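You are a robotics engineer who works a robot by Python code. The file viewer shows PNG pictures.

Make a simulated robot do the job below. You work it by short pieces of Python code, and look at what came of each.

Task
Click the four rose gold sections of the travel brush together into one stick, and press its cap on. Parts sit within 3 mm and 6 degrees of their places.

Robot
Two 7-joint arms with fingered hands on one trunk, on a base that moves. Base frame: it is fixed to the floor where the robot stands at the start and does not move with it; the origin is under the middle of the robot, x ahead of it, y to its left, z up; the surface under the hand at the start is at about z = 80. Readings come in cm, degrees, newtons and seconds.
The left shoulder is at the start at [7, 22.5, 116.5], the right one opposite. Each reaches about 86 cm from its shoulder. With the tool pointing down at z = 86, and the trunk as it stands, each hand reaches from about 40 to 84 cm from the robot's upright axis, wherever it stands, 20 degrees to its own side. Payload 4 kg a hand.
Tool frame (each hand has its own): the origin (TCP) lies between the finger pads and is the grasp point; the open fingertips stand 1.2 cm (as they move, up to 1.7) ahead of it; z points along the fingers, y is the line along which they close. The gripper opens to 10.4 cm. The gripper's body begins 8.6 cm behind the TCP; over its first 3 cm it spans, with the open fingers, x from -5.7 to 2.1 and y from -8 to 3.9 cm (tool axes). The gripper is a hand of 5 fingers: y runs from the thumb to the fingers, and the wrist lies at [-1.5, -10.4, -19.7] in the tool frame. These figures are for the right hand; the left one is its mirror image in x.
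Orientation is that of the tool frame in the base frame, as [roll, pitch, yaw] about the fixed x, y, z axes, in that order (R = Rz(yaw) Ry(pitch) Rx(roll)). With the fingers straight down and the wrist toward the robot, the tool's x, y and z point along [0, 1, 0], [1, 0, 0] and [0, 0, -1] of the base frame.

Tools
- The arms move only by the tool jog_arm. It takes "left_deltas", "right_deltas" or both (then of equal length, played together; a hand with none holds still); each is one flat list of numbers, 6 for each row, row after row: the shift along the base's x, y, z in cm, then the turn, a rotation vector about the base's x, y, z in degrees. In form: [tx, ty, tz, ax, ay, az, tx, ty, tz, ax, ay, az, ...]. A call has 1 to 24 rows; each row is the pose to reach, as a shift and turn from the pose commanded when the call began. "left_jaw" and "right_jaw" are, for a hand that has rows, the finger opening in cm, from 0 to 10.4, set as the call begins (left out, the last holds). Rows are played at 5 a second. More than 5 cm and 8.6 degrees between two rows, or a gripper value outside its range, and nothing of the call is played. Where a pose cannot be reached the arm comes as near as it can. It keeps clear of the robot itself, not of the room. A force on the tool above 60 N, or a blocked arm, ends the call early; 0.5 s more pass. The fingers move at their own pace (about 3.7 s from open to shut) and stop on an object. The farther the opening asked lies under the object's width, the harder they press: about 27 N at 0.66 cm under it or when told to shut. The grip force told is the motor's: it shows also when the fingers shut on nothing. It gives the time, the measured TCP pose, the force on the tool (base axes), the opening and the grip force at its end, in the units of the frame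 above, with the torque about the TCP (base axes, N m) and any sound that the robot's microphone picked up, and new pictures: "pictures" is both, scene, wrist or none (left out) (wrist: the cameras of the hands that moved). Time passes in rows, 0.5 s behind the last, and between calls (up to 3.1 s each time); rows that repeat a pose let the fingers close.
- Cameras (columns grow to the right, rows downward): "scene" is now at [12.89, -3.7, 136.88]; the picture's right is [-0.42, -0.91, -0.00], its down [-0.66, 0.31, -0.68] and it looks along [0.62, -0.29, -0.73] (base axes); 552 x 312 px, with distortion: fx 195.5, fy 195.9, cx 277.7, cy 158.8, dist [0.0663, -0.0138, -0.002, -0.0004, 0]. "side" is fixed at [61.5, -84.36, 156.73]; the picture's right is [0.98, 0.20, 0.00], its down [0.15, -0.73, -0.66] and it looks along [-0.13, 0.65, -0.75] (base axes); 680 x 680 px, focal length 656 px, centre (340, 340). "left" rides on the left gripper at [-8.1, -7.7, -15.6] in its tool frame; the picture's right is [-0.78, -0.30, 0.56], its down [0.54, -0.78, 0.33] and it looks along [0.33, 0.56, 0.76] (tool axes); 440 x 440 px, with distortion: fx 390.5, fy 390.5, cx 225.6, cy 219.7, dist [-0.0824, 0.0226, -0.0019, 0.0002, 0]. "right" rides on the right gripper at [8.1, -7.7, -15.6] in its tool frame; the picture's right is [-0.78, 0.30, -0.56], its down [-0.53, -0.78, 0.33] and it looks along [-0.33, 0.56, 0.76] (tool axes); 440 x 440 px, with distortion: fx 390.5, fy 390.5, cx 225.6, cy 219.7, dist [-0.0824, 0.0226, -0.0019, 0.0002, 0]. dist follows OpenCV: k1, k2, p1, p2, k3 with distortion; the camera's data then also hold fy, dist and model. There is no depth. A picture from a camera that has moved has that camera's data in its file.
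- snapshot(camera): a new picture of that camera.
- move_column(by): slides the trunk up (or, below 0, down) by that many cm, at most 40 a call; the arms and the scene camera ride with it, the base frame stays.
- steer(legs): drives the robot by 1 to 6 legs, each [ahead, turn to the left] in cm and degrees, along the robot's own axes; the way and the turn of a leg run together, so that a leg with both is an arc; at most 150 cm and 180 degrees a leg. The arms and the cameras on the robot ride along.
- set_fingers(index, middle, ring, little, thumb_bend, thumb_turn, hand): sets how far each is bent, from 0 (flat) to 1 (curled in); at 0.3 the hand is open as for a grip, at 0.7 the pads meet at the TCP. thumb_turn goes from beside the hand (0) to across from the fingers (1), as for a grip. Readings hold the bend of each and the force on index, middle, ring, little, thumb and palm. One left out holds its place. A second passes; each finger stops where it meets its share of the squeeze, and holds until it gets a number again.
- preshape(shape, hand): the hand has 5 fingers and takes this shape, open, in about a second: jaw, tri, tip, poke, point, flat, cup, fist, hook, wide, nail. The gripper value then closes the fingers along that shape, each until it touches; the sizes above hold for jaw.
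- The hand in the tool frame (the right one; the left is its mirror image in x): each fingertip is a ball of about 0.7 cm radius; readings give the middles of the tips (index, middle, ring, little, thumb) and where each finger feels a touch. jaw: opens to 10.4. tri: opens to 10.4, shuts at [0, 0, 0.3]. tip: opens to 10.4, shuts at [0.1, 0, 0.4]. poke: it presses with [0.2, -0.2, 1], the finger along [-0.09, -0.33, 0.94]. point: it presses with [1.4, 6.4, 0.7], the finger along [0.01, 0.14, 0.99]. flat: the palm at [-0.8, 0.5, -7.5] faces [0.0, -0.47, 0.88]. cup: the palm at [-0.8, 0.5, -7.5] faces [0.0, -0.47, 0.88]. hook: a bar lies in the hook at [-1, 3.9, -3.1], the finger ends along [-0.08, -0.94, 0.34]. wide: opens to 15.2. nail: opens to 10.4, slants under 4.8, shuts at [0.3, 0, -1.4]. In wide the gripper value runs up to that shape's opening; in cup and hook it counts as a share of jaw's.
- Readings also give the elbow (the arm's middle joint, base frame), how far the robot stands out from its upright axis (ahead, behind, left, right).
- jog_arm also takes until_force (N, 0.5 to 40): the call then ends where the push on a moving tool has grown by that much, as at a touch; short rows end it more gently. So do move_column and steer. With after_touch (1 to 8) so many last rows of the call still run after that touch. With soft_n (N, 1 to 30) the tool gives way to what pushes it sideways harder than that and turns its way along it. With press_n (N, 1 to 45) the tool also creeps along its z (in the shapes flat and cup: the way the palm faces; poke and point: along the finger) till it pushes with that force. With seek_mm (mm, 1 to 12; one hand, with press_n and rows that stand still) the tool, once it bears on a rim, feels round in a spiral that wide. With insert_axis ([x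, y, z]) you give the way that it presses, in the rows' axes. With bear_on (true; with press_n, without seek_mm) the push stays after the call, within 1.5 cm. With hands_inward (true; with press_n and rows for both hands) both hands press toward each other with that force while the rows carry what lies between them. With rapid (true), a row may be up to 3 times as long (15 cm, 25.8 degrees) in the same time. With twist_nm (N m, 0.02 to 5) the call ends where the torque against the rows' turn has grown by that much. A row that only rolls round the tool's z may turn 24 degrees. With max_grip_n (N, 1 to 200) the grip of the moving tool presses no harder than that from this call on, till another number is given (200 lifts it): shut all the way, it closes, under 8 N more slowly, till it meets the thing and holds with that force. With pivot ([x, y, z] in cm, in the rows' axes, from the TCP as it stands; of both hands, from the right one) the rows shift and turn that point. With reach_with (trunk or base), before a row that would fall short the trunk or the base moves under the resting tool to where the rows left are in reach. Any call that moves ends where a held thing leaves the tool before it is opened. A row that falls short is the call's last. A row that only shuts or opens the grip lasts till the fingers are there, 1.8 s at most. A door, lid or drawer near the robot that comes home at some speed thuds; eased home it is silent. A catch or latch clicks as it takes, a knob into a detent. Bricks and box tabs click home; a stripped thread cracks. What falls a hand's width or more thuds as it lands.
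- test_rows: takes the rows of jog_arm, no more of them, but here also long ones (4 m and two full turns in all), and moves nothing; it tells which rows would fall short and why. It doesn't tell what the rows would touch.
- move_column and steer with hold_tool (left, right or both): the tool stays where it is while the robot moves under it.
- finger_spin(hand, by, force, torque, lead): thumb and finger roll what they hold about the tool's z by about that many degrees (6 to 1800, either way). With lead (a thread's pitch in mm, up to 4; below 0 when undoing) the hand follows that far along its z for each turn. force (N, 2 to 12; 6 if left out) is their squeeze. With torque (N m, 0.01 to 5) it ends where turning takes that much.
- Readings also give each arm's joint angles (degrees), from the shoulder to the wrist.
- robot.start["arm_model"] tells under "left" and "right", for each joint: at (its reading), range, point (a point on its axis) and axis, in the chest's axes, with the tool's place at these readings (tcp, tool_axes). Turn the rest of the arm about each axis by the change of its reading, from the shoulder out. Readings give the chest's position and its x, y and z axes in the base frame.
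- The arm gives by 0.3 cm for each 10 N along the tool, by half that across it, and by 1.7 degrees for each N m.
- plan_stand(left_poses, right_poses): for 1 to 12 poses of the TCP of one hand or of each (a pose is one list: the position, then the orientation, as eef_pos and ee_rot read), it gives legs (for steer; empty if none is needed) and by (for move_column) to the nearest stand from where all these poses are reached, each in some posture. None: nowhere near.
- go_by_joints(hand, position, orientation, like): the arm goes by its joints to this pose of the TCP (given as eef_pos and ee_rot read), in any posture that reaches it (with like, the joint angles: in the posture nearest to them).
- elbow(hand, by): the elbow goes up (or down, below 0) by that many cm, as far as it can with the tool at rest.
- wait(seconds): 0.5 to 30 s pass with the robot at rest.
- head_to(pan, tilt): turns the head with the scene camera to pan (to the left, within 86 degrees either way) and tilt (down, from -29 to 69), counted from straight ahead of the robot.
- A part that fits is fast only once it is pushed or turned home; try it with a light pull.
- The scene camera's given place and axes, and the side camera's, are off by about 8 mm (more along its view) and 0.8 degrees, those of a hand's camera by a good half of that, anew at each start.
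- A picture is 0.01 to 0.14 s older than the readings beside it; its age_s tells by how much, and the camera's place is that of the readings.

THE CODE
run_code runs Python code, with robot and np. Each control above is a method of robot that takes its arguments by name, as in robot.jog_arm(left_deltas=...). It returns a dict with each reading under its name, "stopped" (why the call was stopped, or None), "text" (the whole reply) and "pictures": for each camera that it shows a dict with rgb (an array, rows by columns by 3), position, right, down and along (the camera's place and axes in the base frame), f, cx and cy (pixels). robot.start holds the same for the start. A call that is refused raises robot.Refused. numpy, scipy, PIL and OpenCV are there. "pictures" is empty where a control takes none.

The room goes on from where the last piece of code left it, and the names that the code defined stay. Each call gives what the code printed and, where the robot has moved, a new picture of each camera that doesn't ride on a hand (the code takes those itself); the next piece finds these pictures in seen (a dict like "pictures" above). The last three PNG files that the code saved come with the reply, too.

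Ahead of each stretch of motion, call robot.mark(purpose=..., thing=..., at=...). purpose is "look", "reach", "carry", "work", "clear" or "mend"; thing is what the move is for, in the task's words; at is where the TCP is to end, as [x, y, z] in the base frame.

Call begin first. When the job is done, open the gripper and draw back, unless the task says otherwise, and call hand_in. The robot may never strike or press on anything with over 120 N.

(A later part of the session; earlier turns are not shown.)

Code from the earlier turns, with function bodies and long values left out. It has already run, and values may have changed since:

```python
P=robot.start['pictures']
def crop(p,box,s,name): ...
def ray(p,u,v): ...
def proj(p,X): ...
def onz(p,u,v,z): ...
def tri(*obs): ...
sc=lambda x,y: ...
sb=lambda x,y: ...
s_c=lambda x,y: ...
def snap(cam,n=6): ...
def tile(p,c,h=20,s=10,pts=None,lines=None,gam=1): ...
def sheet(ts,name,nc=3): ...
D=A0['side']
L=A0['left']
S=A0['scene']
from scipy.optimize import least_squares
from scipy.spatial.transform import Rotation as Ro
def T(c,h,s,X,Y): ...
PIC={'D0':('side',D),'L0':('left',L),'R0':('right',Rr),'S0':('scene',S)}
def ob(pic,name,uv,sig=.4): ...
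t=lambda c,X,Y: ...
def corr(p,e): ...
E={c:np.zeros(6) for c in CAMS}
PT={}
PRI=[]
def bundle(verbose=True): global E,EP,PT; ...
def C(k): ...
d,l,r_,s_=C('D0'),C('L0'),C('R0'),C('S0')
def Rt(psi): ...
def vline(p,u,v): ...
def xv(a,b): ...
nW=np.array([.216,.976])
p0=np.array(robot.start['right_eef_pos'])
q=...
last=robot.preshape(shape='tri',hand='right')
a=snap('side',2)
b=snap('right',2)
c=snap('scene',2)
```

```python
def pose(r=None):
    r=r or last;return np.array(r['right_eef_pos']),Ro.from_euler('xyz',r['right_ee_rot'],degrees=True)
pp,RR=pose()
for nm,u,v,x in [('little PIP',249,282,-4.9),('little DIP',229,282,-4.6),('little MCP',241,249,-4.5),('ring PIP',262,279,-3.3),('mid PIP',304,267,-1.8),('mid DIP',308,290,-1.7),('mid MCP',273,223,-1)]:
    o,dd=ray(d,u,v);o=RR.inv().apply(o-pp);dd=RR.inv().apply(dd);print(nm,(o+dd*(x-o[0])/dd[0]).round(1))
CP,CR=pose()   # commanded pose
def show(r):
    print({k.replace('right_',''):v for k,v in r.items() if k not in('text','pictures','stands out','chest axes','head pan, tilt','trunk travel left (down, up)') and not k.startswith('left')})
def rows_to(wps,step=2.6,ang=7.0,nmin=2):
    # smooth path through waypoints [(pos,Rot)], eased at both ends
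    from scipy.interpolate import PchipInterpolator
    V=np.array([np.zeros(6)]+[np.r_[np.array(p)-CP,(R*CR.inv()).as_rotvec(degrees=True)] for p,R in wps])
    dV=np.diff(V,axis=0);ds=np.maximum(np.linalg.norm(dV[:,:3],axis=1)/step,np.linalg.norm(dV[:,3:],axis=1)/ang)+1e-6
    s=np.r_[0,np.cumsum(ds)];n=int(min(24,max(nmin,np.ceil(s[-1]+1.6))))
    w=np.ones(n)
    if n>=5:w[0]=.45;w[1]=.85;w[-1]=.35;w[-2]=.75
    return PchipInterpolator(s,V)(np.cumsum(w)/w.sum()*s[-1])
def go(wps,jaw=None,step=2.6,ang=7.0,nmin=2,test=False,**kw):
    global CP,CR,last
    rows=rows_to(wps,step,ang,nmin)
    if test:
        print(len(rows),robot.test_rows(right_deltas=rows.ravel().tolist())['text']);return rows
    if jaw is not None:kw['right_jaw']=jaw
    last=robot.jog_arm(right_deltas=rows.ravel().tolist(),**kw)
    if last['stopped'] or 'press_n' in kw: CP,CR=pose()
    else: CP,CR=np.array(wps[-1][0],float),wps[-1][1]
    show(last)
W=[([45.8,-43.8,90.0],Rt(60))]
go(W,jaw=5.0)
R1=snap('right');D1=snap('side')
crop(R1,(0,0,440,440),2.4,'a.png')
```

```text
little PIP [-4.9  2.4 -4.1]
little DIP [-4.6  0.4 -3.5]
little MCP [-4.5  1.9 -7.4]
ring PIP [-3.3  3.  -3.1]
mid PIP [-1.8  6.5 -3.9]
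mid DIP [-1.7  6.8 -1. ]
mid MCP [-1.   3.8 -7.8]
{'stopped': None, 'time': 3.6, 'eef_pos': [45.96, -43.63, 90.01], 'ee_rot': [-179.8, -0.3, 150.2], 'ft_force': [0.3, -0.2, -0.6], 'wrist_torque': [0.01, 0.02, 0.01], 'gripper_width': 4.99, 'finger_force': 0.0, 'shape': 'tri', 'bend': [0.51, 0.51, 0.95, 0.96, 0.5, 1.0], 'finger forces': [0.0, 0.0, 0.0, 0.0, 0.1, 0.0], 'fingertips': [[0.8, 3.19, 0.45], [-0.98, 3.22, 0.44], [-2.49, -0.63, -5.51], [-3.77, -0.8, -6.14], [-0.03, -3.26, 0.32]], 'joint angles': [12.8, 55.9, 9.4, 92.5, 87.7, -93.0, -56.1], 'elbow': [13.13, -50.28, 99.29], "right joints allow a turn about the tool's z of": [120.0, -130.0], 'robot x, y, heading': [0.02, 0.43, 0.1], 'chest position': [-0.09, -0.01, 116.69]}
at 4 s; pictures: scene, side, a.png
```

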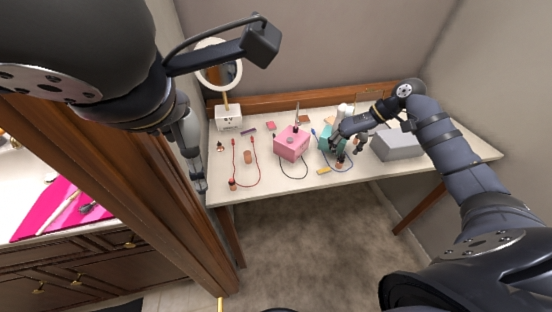

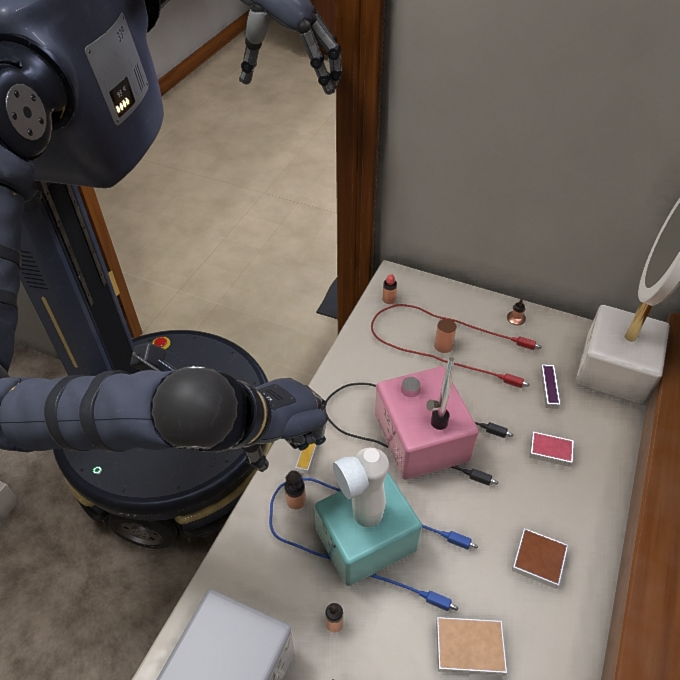

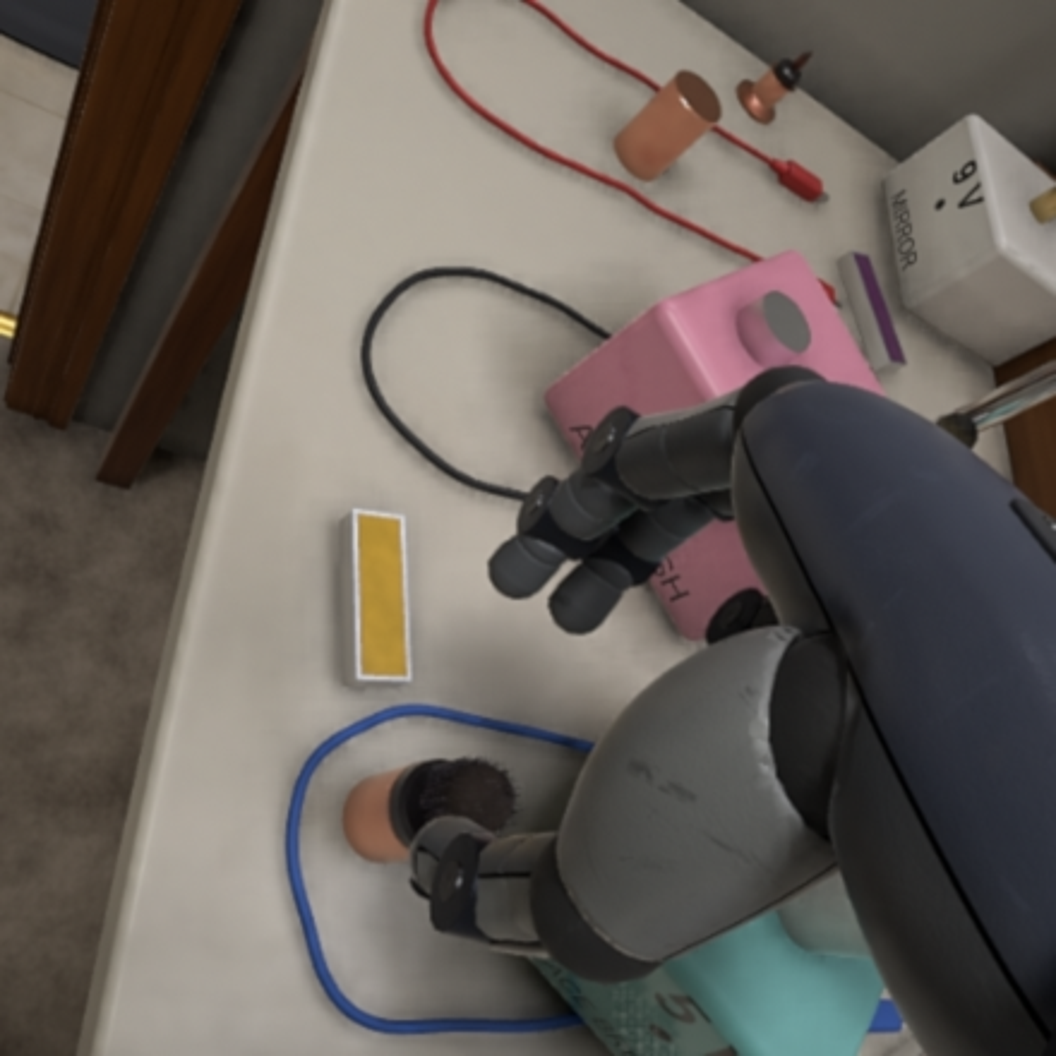

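```python
def camR(p):
    B=np.stack([p['right'],p['down'],p['along']],1);U,_,Vt=np.linalg.svd(B);return Ro.from_matrix(U@Vt)
p0,R0_=pose(robot.start);TCc=R0_.inv().apply(P['right']['position']-p0);TCR=R0_.inv()*camR(P['right']);print(TCc,TCR.as_matrix().T)
def toolof(p):
    R=camR(p)*TCR.inv();return p['position']-R.apply(TCc),R
print(toolof(R1)[0],toolof(R1)[1].as_euler('xyz',degrees=True))
for i in range(3):
    q=robot.snapshot(camera='right')['pictures']['right'];print(q['position'],q['along'])
sheet([tile(R1,c,28,7) for c in [(322,36),(282,50),(333,75),(366,128),(326,135),(158,220),(160,280),(392,85)]]+[tile(L,(297,40),28,7),tile(R1,(228,242),28,7)],'a.png',4)
sheet([tile(R1,(180,338),45,10,gam=.6),tile(R1,(322,36),20,22,gam=.7)],'b.png',2)
```

```text
[  8.09620463  -7.77583352 -15.69415444] [[-0.77809667  0.29538391 -0.55435902]
 [-0.53257129 -0.77818044  0.33287087]
 [-0.33306665  0.55424141  0.7628126 ]]
[ 45.93030301 -43.54893866  90.14209602] [179.99539652  -0.03097288 150.26188628]
[ 35.05 -46.29 105.84] [ 0.5638  0.3163 -0.763 ]
[ 35.05 -46.29 105.84] [ 0.5638  0.3163 -0.763 ]
[ 35.05 -46.29 105.84] [ 0.5638  0.3163 -0.763 ]
at 4 s; pictures: a.png, b.png
```

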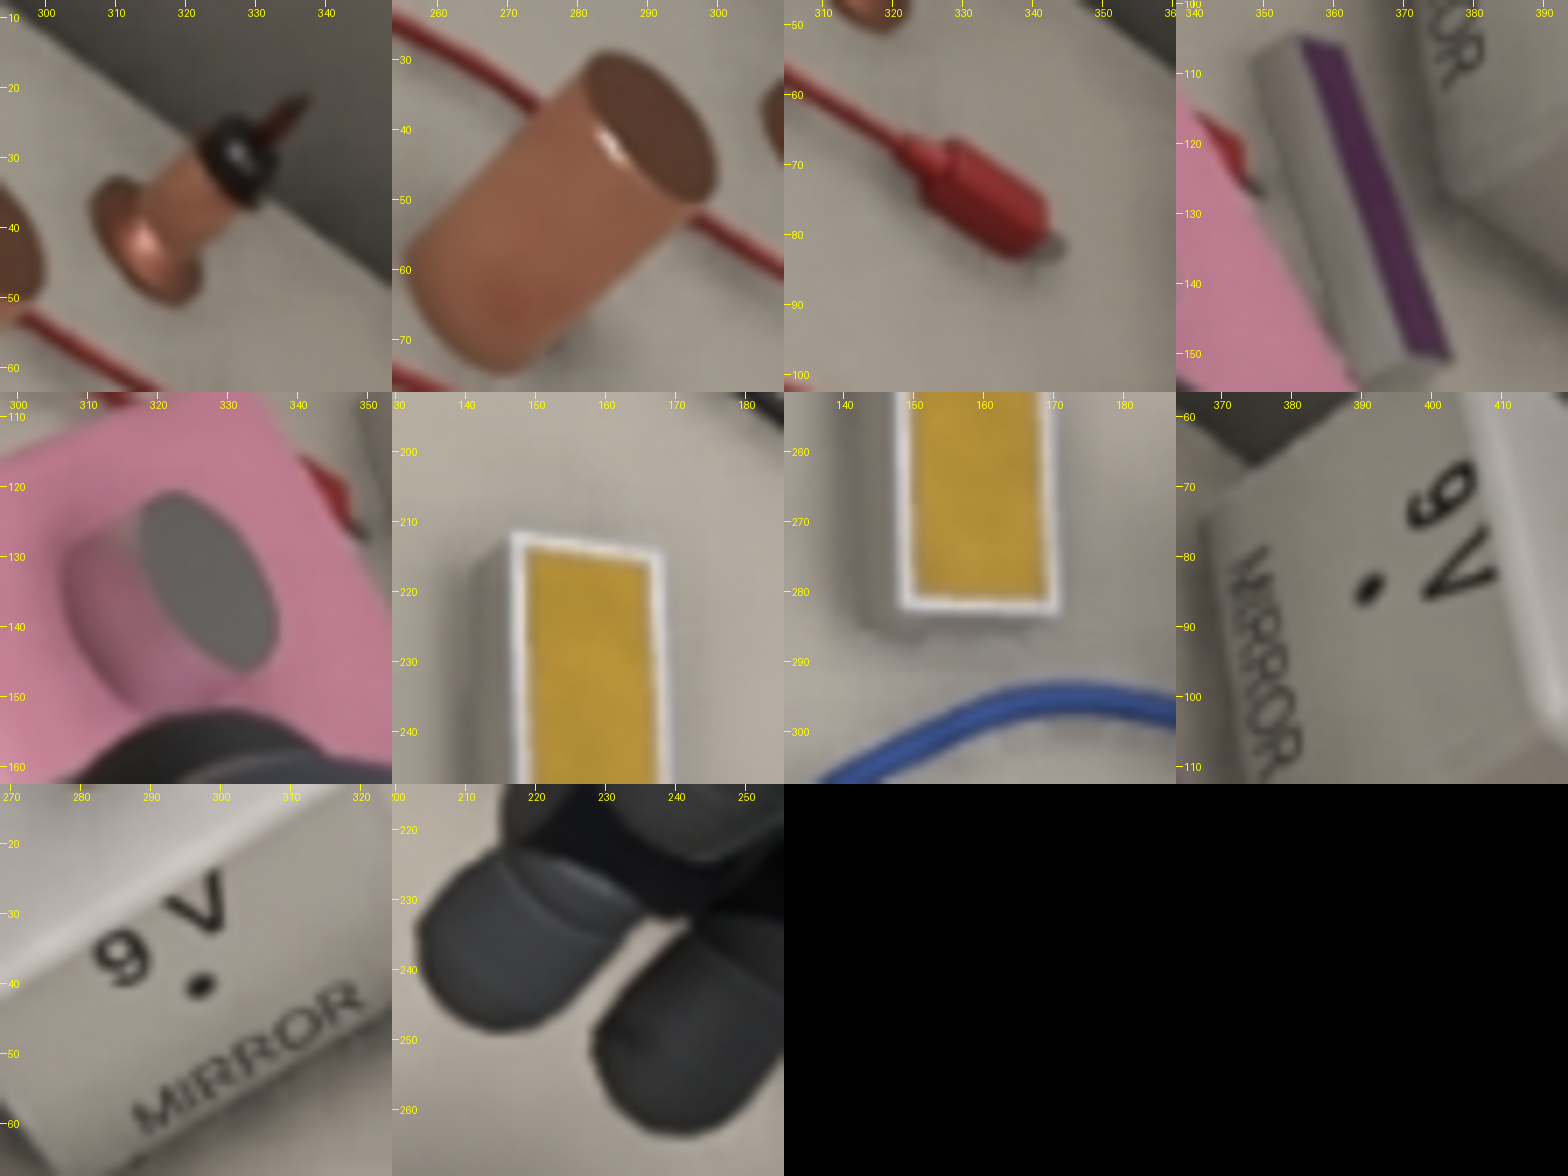

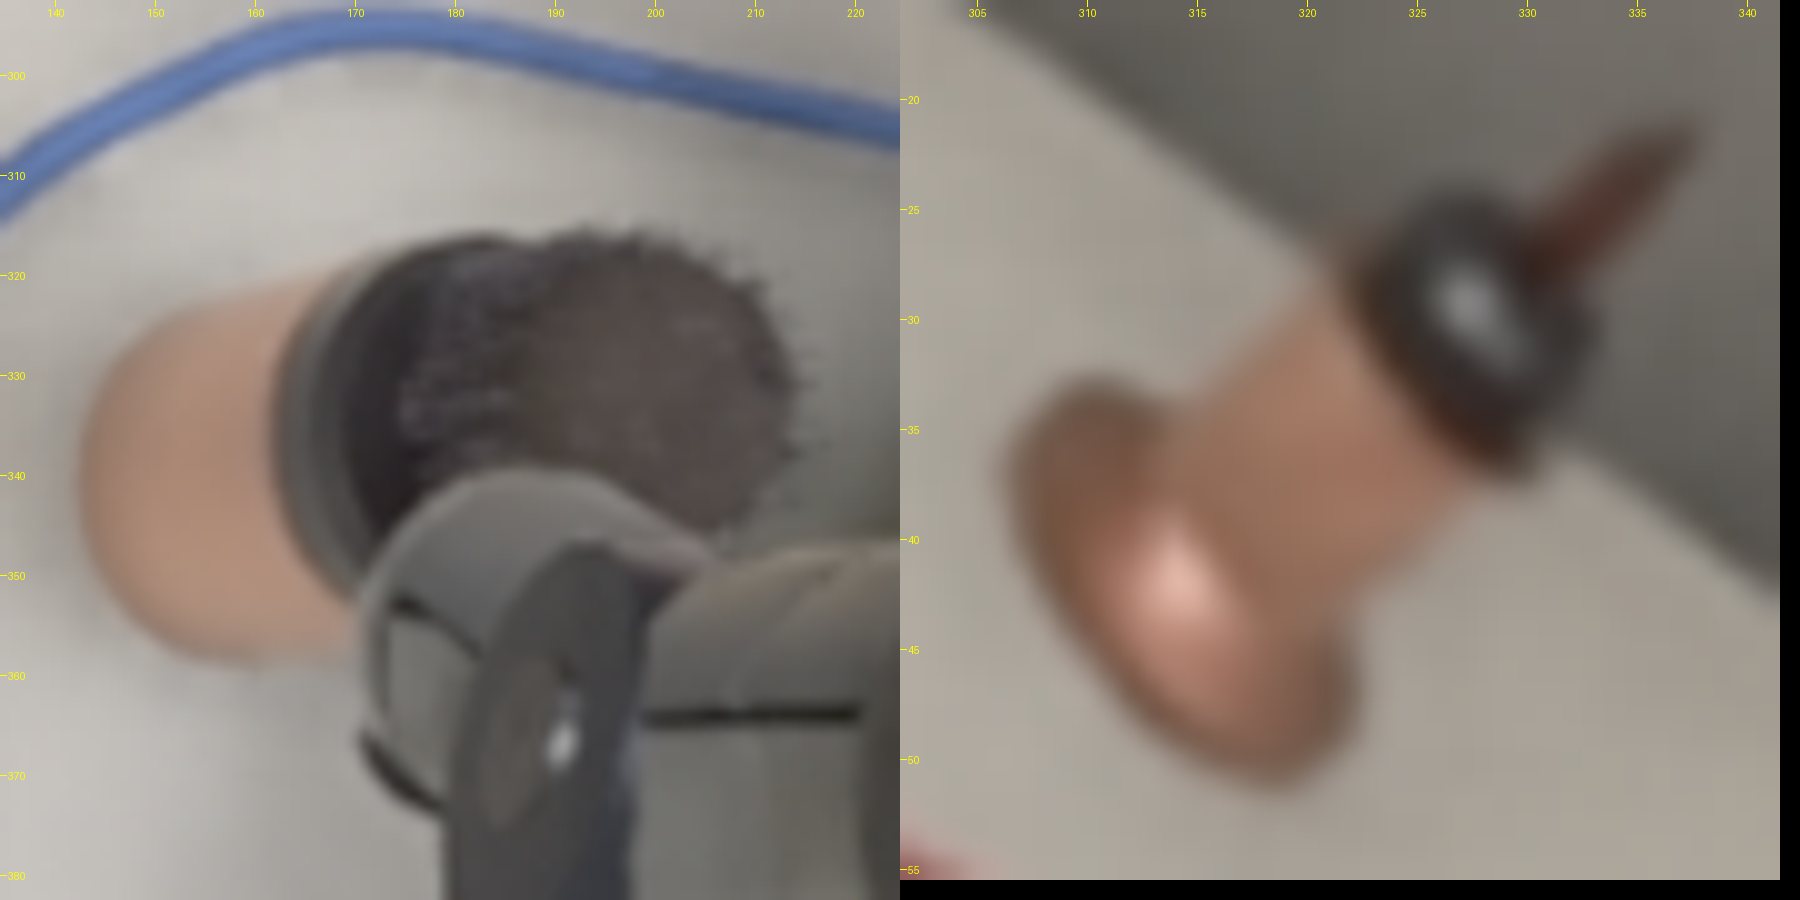

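```python
PIC['R1']=('right',R1)
for n,c,X,Y in [('captop',(282,50),651,127),('plug1',(333,75),985,199),('purple',(366,128),1375,199),('knob',(326,135),209,582),('dot',(392,85),1369,590)]: ob('R1',n,t(c,X,Y),.7 if n=='plug1' else .3)
ob('R1','foot',(314.4,42.0),.4);ob('L0','dot',t((297,40),201,986),.3)
def diag(a,b,c,e):
    a,b,c,e=map(np.array,(a,b,c,e));k=np.linalg.solve(np.stack([c-a,b-e],1),b-a);return a+k[0]*(c-a)
ob('R1','yellow',diag(t((158,220),510,531),t((158,220),663,552),t((160,280),1061,614),t((160,280),900,608)),.3)
HE=[(pose(robot.start),P['right']),(pose(),R1)]
def upHE():
    global TCc,TCR
    cs=np.array([R.inv().apply(p['position']-q) for (q,R),p in HE]);TCc=(cs.sum(0)+3*np.array([8.1,-7.7,-15.6]))/(len(cs)+3)
    TCR=Ro.concatenate([R.inv()*camR(p) for (q,R),p in HE]).mean();print(cs.round(2),TCc)
upHE()
def toolcam(e):
    p=dict(R1);p['position']=TCc;p['right'],p['down'],p['along']=TCR.as_matrix().T;return corr(p,e)
TIPS=[([0.8,3.19,0.45],t((228,242),505,944)),([-0.98,3.22,0.44],t((228,242),680,1049)))]
print([(proj(toolcam(E['right']),X),uv) for X,uv in TIPS])
bundle()
print([(proj(toolcam(E['right']),X),uv) for X,uv in TIPS])
PRI.append(lambda e,pt,C_:np.concatenate([(proj(toolcam(e['right']),X)[0]-uv)/1.2 for X,uv in TIPS]))
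bundle()
print([(proj(toolcam(E['right']),X),uv) for X,uv in TIPS])
```

```text
Traceback (most recent call last):
  File "code11", line 16
    TIPS=[([0.8,3.19,0.45],t((228,242),505,944)),([-0.98,3.22,0.44],t((228,242),680,1049)))]
                                                                                          ^
SyntaxError: closing parenthesis ')' does not match opening parenthesis '['
at 4 s; pictures: none, as the robot has not moved
```

```python
PIC['R1']=('right',R1)
for n,c,X,Y in [('captop',(282,50),651,127),('plug1',(333,75),985,199),('purple',(366,128),1375,199),('knob',(326,135),209,582),('dot',(392,85),1369,590)]: ob('R1',n,t(c,X,Y),.7 if n=='plug1' else .3)
ob('R1','foot',(314.4,42.0),.4);ob('L0','dot',t((297,40),201,986),.3)
def diag(a,b,c,e):
    a,b,c,e=map(np.array,(a,b,c,e));k=np.linalg.solve(np.stack([c-a,b-e],1),b-a);return a+k[0]*(c-a)
ob('R1','yellow',diag(t((158,220),510,531),t((158,220),663,552),t((160,280),1061,614),t((160,280),900,608)),.3)
HE=[(pose(robot.start),P['right']),(pose(),R1)]
def upHE():
    global TCc,TCR
    cs=np.array([R.inv().apply(p['position']-q) for (q,R),p in HE]);TCc=(cs.sum(0)+3*np.array([8.1,-7.7,-15.6]))/(len(cs)+3)
    TCR=Ro.concatenate([R.inv()*camR(p) for (q,R),p in HE]).mean();print(cs.round(2),TCc)
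upHE()
def toolcam(e):
    p=dict(R1);p['position']=TCc;p['right'],p['down'],p['along']=TCR.as_matrix().T;return corr(p,e)
TIPS=[([0.8,3.19,0.45],t((228,242),505,944)),([-0.98,3.22,0.44],t((228,242),680,1049))]
print([(proj(toolcam(E['right']),X),uv) for X,uv in TIPS])
bundle()
print([(proj(toolcam(E['right']),X),uv) for X,uv in TIPS])
PRI.append(lambda e,pt,C_:np.concatenate([(proj(toolcam(e['right']),X)[0]-uv)/1.2 for X,uv in TIPS]))
bundle()
print([(proj(toolcam(E['right']),X),uv) for X,uv in TIPS])
```

```text
[[  8.1   -7.78 -15.69]
 [  8.23  -7.79 -15.76]] [  8.12486973  -7.73222717 -15.65084176]
[(array([[220.02419451, 239.48465929]]), (215.64285714285714, 236.35714285714286)), (array([[245.3119559 , 255.64222441]]), (240.64285714285714, 251.35714285714286))]
side [-0.3  -0.02  0.55  0.26  0.22  0.09] [0.25 0.3  0.33 0.17 0.19 0.17]
left [ 0.06  0.08 -0.16  0.1  -0.01  0.35] [0.22 0.2  0.3  0.21 0.2  0.19]
right [ 0.25 -0.23 -0.21  0.04  0.06 -0.14] [0.16 0.14 0.21 0.16 0.16 0.16]
scene [ 0.29  0.6   1.05 -0.38 -0.25 -0.71] [0.33 0.34 0.32 0.26 0.24 0.22]
air [ 64.06 -34.8   99.96] [0.12 0.12 0.28]
blue [ 68.58 -46.5   80.26] [0.16 0.15 0.38]
brown [ 78.26 -46.86  80.74] [0.18 0.15 0.36]
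captop [ 63.67 -14.7   84.29] [0.15 0.2  0.32]
corner [51.43  3.54 79.56] [0.19 0.3  0.45]
dot [ 84.49 -13.39  83.85] [0.26 0.23 0.36]
foot [74.65 -6.48 79.86] [0.2  0.24 0.36]
knob [ 59.86 -30.23  88.63] [0.11 0.13 0.29]
pink [ 79.78 -31.02  80.82] [0.19 0.17 0.35]
plug1 [ 76.21 -12.17  80.34] [0.22 0.23 0.36]
plug2 [ 74.51 -20.06  80.35] [0.2  0.2  0.36]
purple [ 79.72 -20.1   80.85] [0.21 0.2  0.35]
smallcollar [ 55.52 -58.98  82.97] [0.12 0.13 0.36]
sponge [53.87 -6.18 84.16] [0.16 0.22 0.35]
white [ 57.32 -48.61  99.36] [0.1  0.11 0.29]
yellow [ 47.53 -38.27  80.71] [0.09 0.12 0.33]
rms 0.3621468158612353 []
[(array([[219.46353375, 238.84650223]]), (215.64285714285714, 236.35714285714286)), (array([[244.82616009, 255.04345623]]), (240.64285714285714, 251.35714285714286))]
side [-0.47  0.03  0.43  0.29  0.31  0.  ] [0.24 0.26 0.31 0.17 0.18 0.16]
left [ 0.12 -0.05 -0.32  0.22  0.    0.31] [0.21 0.18 0.28 0.19 0.19 0.19]
right [ 0.39 -0.06 -0.29  0.18  0.22 -0.12] [0.07 0.08 0.15 0.15 0.15 0.16]
scene [ 0.41  0.51  1.08 -0.23 -0.19 -0.69] [0.32 0.32 0.31 0.25 0.24 0.22]
air [ 64.02 -35.   100.18] [0.12 0.08 0.13]
blue [ 68.56 -46.69  80.61] [0.16 0.12 0.25]
brown [ 78.21 -47.05  81.12] [0.18 0.12 0.22]
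captop [ 63.66 -14.94  84.59] [0.15 0.16 0.18]
corner [51.46  3.25 79.88] [0.19 0.27 0.32]
dot [ 84.41 -13.64  84.21] [0.26 0.2  0.23]
foot [74.61 -6.75 80.22] [0.2  0.21 0.22]
knob [ 59.85 -30.45  88.88] [0.11 0.09 0.14]
pink [ 79.73 -31.24  81.18] [0.19 0.14 0.21]
plug1 [ 76.17 -12.43  80.69] [0.21 0.2  0.23]
plug2 [ 74.48 -20.3   80.69] [0.2  0.17 0.24]
purple [ 79.67 -20.34  81.21] [0.2  0.17 0.21]
smallcollar [ 55.54 -59.14  83.27] [0.12 0.1  0.23]
sponge [53.89 -6.43 84.44] [0.15 0.19 0.22]
white [ 57.29 -48.79  99.58] [0.1  0.07 0.14]
yellow [ 47.56 -38.47  81.  ] [0.09 0.08 0.18]
rms 0.3798834639393686 []
[(array([[215.91314929, 236.44749047]]), (215.64285714285714, 236.35714285714286)), (array([[241.25812718, 252.67347832]]), (240.64285714285714, 251.35714285714286))]
at 4 s; pictures: none, as the robot has not moved
```

```python
from scipy.ndimage import map_coordinates,gaussian_filter
def basis(cam,B,a):
    v=cam['position']-B;u=v-a*(v@a);dist=np.linalg.norm(u);u/=dist;return u,np.cross(a,u),dist
def arc(cam,B,a,r,h,a0,a1,n=16):
    u,w,_=basis(cam,B,a);th=np.radians(np.linspace(a0,a1,n));return B+a*h+r*(np.outer(np.cos(th),u)+np.outer(np.sin(th),w))
def sideL(cam,B,a,r,h0,h1,sg,n=10):
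    u,w,dist=basis(cam,B,a);c=r/dist;return B+r*(c*u+sg*np.sqrt(1-c*c)*w)+np.outer(np.linspace(h0,h1,n),a)
def chan(p,mode):
    I=p['rgbf']
    if mode=='rose': return I[...,2]+.5*I[...,1]-.5*I[...,0]
    if mode=='red': return I[...,0]
    if mode=='chr': return I[...,0]-I[...,2]
    return I.mean(2)
def edges(p,uv,mode,rng):
    I=chan(p,mode);tg=np.gradient(uv,axis=0);nn=np.stack([tg[:,1],-tg[:,0]],1);nn/=np.linalg.norm(nn,axis=1)[:,None]
    s=np.arange(-rng,rng+.01,.1);f=lambda o:map_coordinates(I,[uv[:,1,None]+nn[:,1,None]*(s+o),uv[:,0,None]+nn[:,0,None]*(s+o)],order=3,mode='nearest')
    g=abs(f(.7)-f(-.7));k=g.argmax(1);ok=(k>0)&(k<len(s)-1)&(g.max(1)>6)
    return uv+nn*s[k][:,None],nn,ok
def fit(curves,x0,sig,rngs=(2.5,1.6,1.2),verbose=True):
    # curves(x) -> list of (cam, points3d, mode)
    x=np.array(x0,float);x0=x.copy();sig=np.array(sig,float)
    for rng in rngs:
        Ed=[edges(c,proj(c,X),m,rng) for c,X,m in curves(x)]
        def res(x): return np.concatenate([((proj(c,X)-e)*n).sum(1)[ok]/.3 for (c,X,m),(e,n,ok) in zip(curves(x),Ed)]+[(x-x0)/sig])
        s=least_squares(res,x,loss='soft_l1');x=s.x
    if verbose: print(x.round(3),'sd',np.sqrt(np.diag(np.linalg.inv(s.jac.T@s.jac))).round(3),'rms px',round(.3*np.sqrt((s.fun**2).mean()),2),sum(e[2].sum() for e in Ed),'/',sum(len(e[2]) for e in Ed))
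    return x
def draw(cv,size=480,gam=.7,pad=10):
    G={}
    for c,X,m in cv:G.setdefault(id(c),(c,[]))[1].append(proj(c,X))
    out=[]
    for c,Ls in G.values():
        A=np.concatenate(Ls);h=int(np.ptp(A,axis=0).max()/2+pad);out.append(tile(c,(A.max(0)+A.min(0))/2,h,size/2/h,lines=Ls,gam=gam))
    return out
Z=np.array([0,0,1.]);ZT=80.0
d,l,r0,r1,s_=C('D0'),C('L0'),C('R0'),C('R1'),C('S0')
def std(c,B,a,r,h,top=(-75,75),sides=(1,-1),bot=(-85,85),tm='red'):
    o=[(c,sideL(c,B,a,r,.15,h-.4,s),'rose') for s in sides]
    if bot:o.append((c,arc(c,B,a,r,0,*bot),'rose'))
    if top:o.append((c,arc(c,B,a,r,h,*top),tm))
    return o
fb=lambda x:std(d,x[:3],Z,x[3],x[4])+std(r0,x[:3],Z,x[3],x[4])+std(r1,x[:3],Z,x[3],x[4],top=(-70,40),sides=(-1,))
xb=fit(fb,[47.7,-45,80,1.28,3.1],[1,1,1,.3,.5],(4,2,1.2))
fr=lambda x:std(d,x[:3],Z,x[3],x[4])+std(l,x[:3],Z,x[3],x[4])
xr=fit(fr,[53.9,-6.4,80,1.12,3.1],[1,1,1,.3,.5])
fs=lambda x:std(d,x[:3],Z,x[3],x[4])+std(r0,x[:3],Z,x[3],x[4])
xs=fit(fs,[55.5,-59.1,80,.95,3.1],[1,1,1,.3,.5])
fc=lambda x:sum([std(c,x[:3],Z,x[3],x[4],top=tp,tm='rose') for c,tp in[(d,None),(l,(95,265)),(r1,(95,265))]],[])
xc=fit(fc,[63.66,-14.94,80,1.46,4.6],[1,1,1,.3,.5])
sheet(draw(fb(xb))+draw(fr(xr))+draw(fs(xs))+draw(fc(xc)),'a.png',4)
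```

```text
[ 47.591 -45.073  79.718   1.253   3.123] sd [0.006 0.007 0.032 0.008 0.024] rms px 0.43 138 / 146
[53.878 -6.409 79.913  1.079  3.148] sd [0.01  0.01  0.028 0.009 0.028] rms px 0.31 103 / 104
[ 55.566 -59.148  79.748   0.949   3.148] sd [0.006 0.008 0.033 0.007 0.036] rms px 0.31 102 / 104
[ 63.678 -14.936  80.009   1.422   4.602] sd [0.008 0.007 0.014 0.005 0.019] rms px 0.21 137 / 140
at 4 s; pictures: a.png
```

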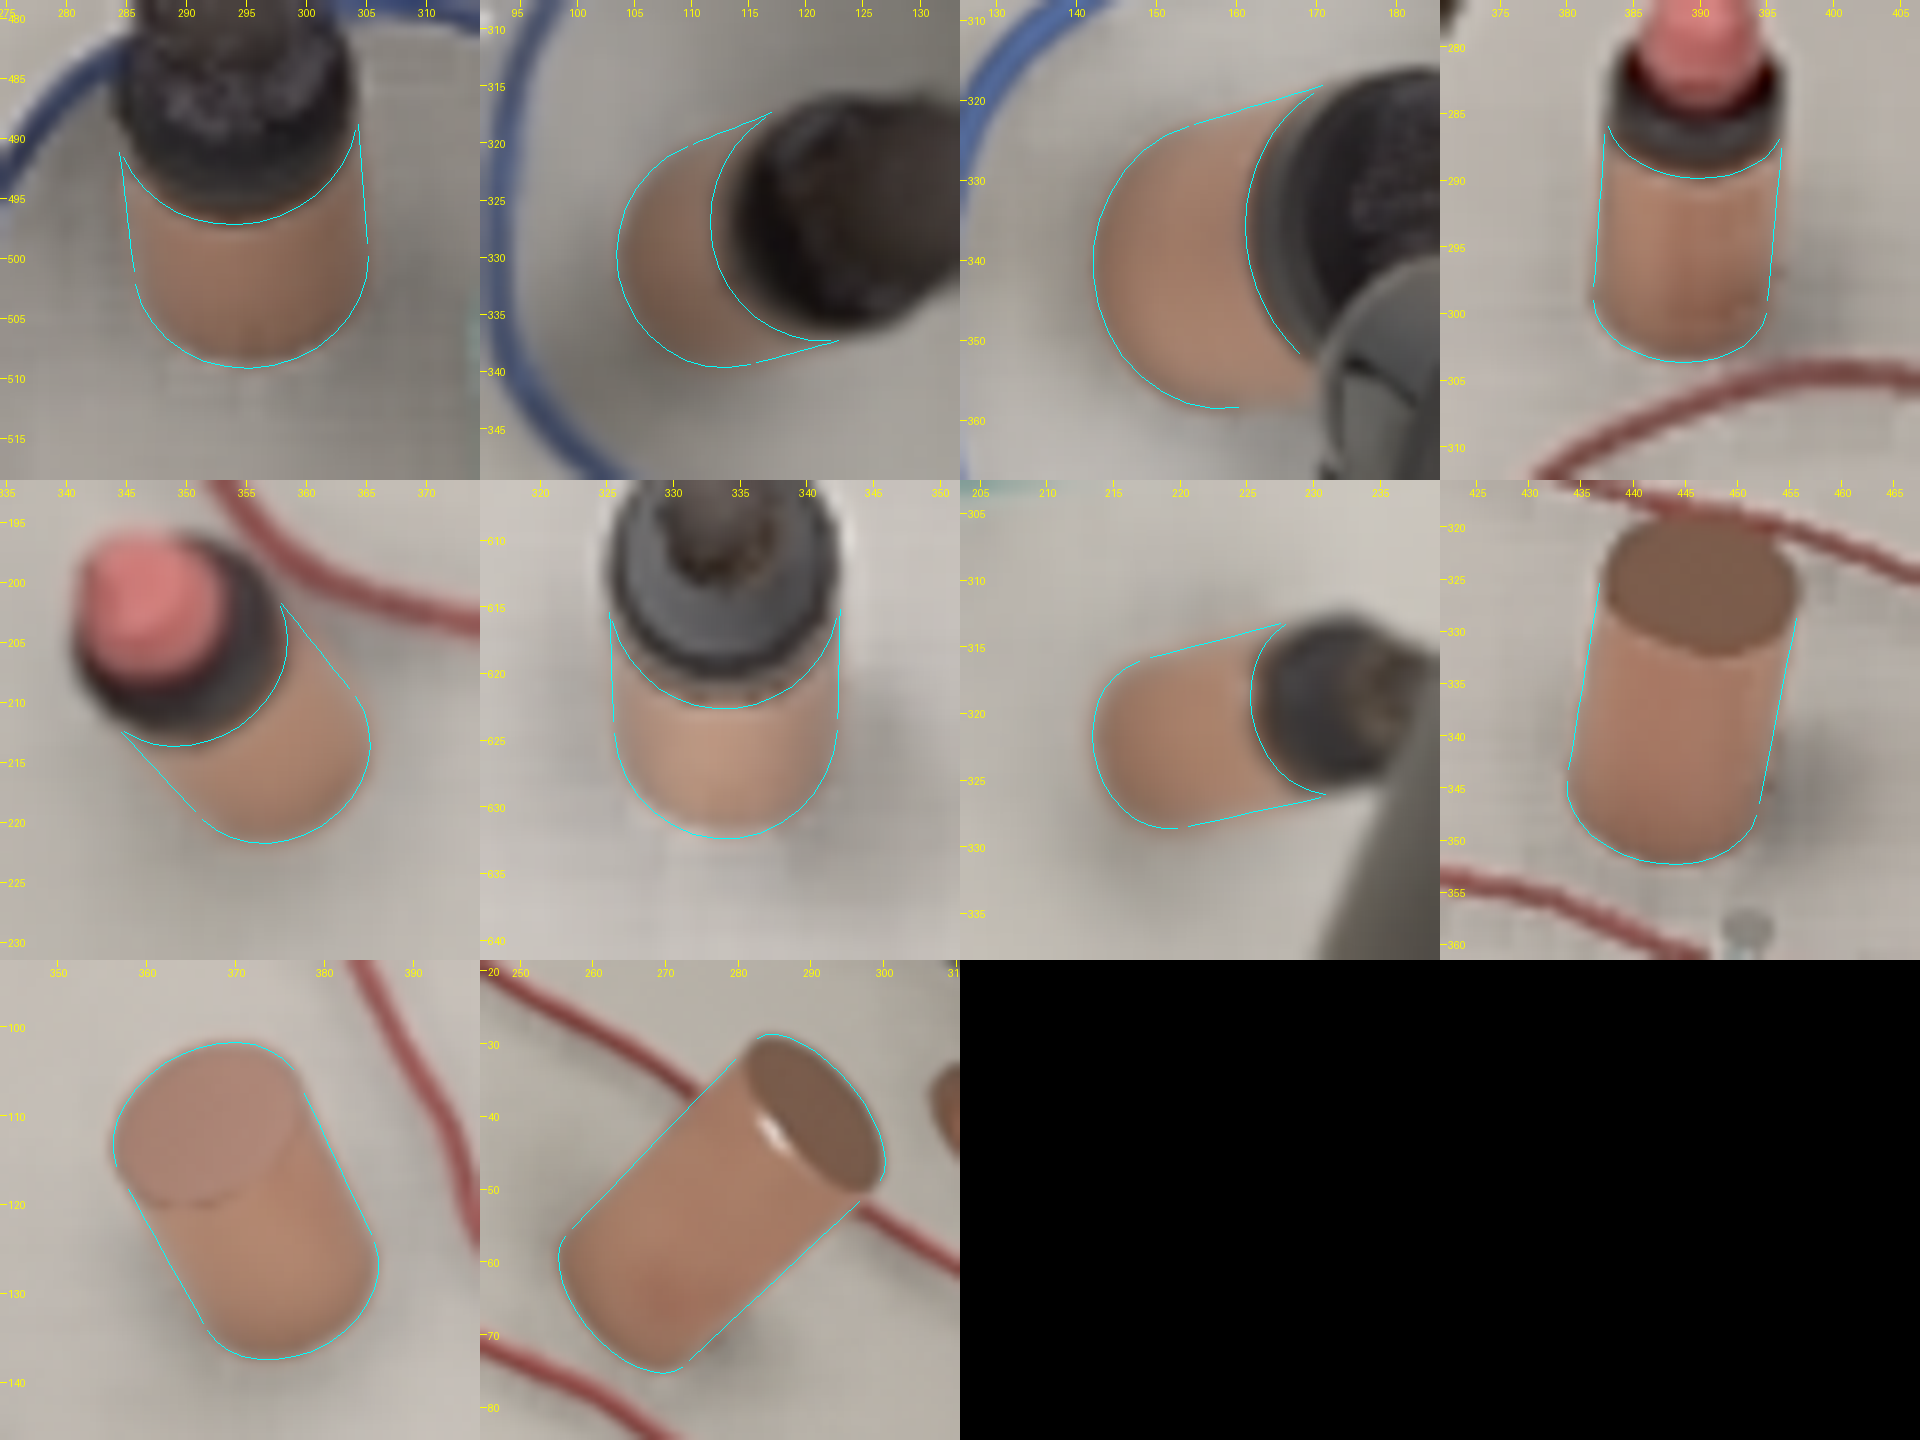

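```python
def fface(x):
    a=np.array([np.cos(x[3]),np.sin(x[3]),0])
    return [(d,arc(d,x[:3],a,x[4],0,-180,180,40),'lum'),(r0,arc(r0,x[:3],a,x[4],0,-80,80,20),'lum')]
xf=fit(fface,[54.8,-51,97,np.radians(-141),2.2],[1,1,1,.1,.3],(5,3,2))
sheet(draw(fface(xf))+[tile(d,(325,515),30,8),tile(r0,(160,300),30,8),tile(r1,(290,400),40,6)],'a.png',3)
a=np.array([np.cos(xf[3]),np.sin(xf[3]),0]);rim=arc(d,xf[:3],a,xf[4],0,-180,180,13)
G=np.array([47.59,-45.07,82.85])
box=np.array([onz(r0,151,316,79.9),onz(r0,135,250,79.9),onz(r0,171,311,86.8),onz(r0,155,235,86.8),onz(d,315,506,86.5)]);print(box)
for psi in(60,70):
    print(psi,Rt(psi).inv().apply(rim-G).round(1).T);print(Rt(psi).inv().apply(box-G).round(1).T)
```

```text
[ 54.711 -51.157  97.598  -2.459   1.952] sd [0.011 0.029 0.053 0.005 0.011] rms px 0.46 56 / 60
[[ 51.44314793 -48.92406797  79.9       ]
 [ 58.57308244 -42.87382242  79.9       ]
 [ 50.91034404 -48.66909743  86.8       ]
 [ 58.51961865 -42.78177472  86.8       ]
 [ 51.18721426 -48.79559219  86.5       ]]
60 [[ -8.4  -9.3 -10.2 -10.8 -11.  -10.7 -10.   -9.1  -8.2  -7.6  -7.4  -7.7  -8.4]
 [ -1.4  -1.8  -2.1  -2.3  -2.4  -2.3  -2.   -1.7  -1.3  -1.1  -1.   -1.1  -1.4]
 [-13.  -12.8 -13.1 -13.9 -14.9 -15.8 -16.5 -16.7 -16.4 -15.6 -14.6 -13.7 -13. ]]
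[[-5.3 -8.4 -4.7 -8.3 -5. ]
 [-1.4  7.4 -1.5  7.4 -1.4]
 [ 2.9  2.9 -4.  -4.  -3.7]]
70 [[ -8.   -8.9  -9.7 -10.3 -10.4 -10.2  -9.5  -8.7  -7.9  -7.3  -7.1  -7.4  -8. ]
 [ -2.8  -3.3  -3.8  -4.2  -4.3  -4.1  -3.7  -3.2  -2.7  -2.4  -2.3  -2.4  -2.8]
 [-13.  -12.8 -13.1 -13.9 -14.9 -15.8 -16.5 -16.7 -16.4 -15.6 -14.6 -13.7 -13. ]]
[[-4.9 -9.6 -4.4 -9.5 -4.7]
 [-2.3  5.8 -2.2  5.9 -2.3]
 [ 2.9  2.9 -4.  -4.  -3.7]]
at 4 s; pictures: a.png
```

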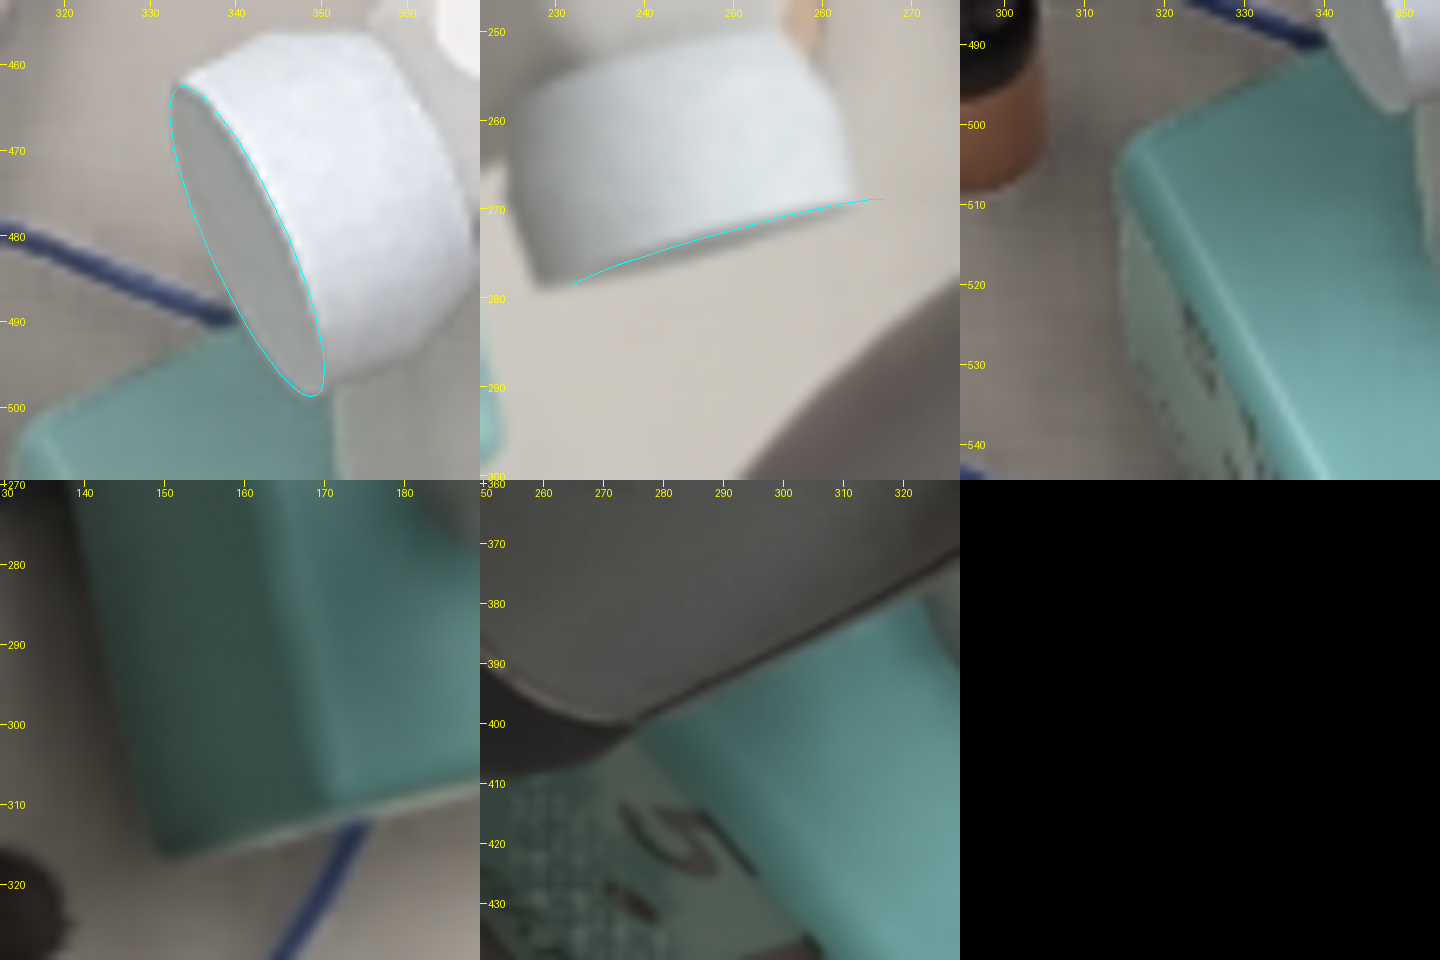

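```python
Rg=Rt(68);G=np.array([47.59,-45.07,82.8])-Rg.apply([-.12,.08,0])-np.array([.1,.14,.05]);print(G)
go([(G+[-.55,.3,3.8],Rt(66)),(G,Rg)],jaw=4.2,step=1.4,ang=4)
R2=snap('right');D2=snap('side');PIC['R2']=('right',R2);HE.append((pose(),R2));print(toolof(R2)[0],toolof(R2)[1].as_euler('xyz',degrees=True))
r2=C('R2')
f=lambda x:std(r2,x[:3],Z,x[3],x[4],top=(-80,-10),sides=(-1,),bot=(-85,30))
x=fit(f,xb,[1,1,.05,.01,.05],(5,3,1.5))
sheet(draw(f(x),700,pad=40)+[tile(D2,(300,490),50,7,gam=.7)],'a.png');crop(R2,(0,0,440,440),2,'b.png')
```

```text
[ 47.34876941 -45.23922192  82.75      ]
{'stopped': None, 'time': 5.5, 'eef_pos': [47.52, -45.31, 82.75], 'ee_rot': [179.9, -0.3, 158.0], 'ft_force': [-0.3, -0.9, -0.4], 'wrist_torque': [0.01, 0.0, -0.01], 'gripper_width': 4.07, 'finger_force': 0.1, 'shape': 'tri', 'bend': [0.54, 0.54, 0.95, 0.96, 0.55, 1.0], 'finger forces': [0.0, 0.1, 0.1, 0.0, 0.1, 0.0], 'fingertips': [[0.8, 2.84, 0.39], [-0.87, 2.82, 0.44], [-2.49, -0.63, -5.51], [-3.59, -0.8, -6.23], [0.05, -2.83, 0.3]], 'joint angles': [17.6, 51.8, 1.5, 78.0, 85.3, -92.1, -74.0], 'elbow': [15.05, -48.41, 97.94], "right joints allow a turn about the tool's z of": [300.0, -110.0], 'robot x, y, heading': [0.02, 0.42, 0.1], 'chest position': [-0.07, -0.02, 116.68]}
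[ 47.34512446 -45.18370133  82.60647833] [179.97309796  -0.32840291 158.05688544]
[ 47.364 -45.105  79.707   1.24    3.145] sd [0.032 0.014 0.051 0.015 0.019] rms px 0.29 40 / 42
at 6 s; pictures: scene, side, a.png, b.png
```

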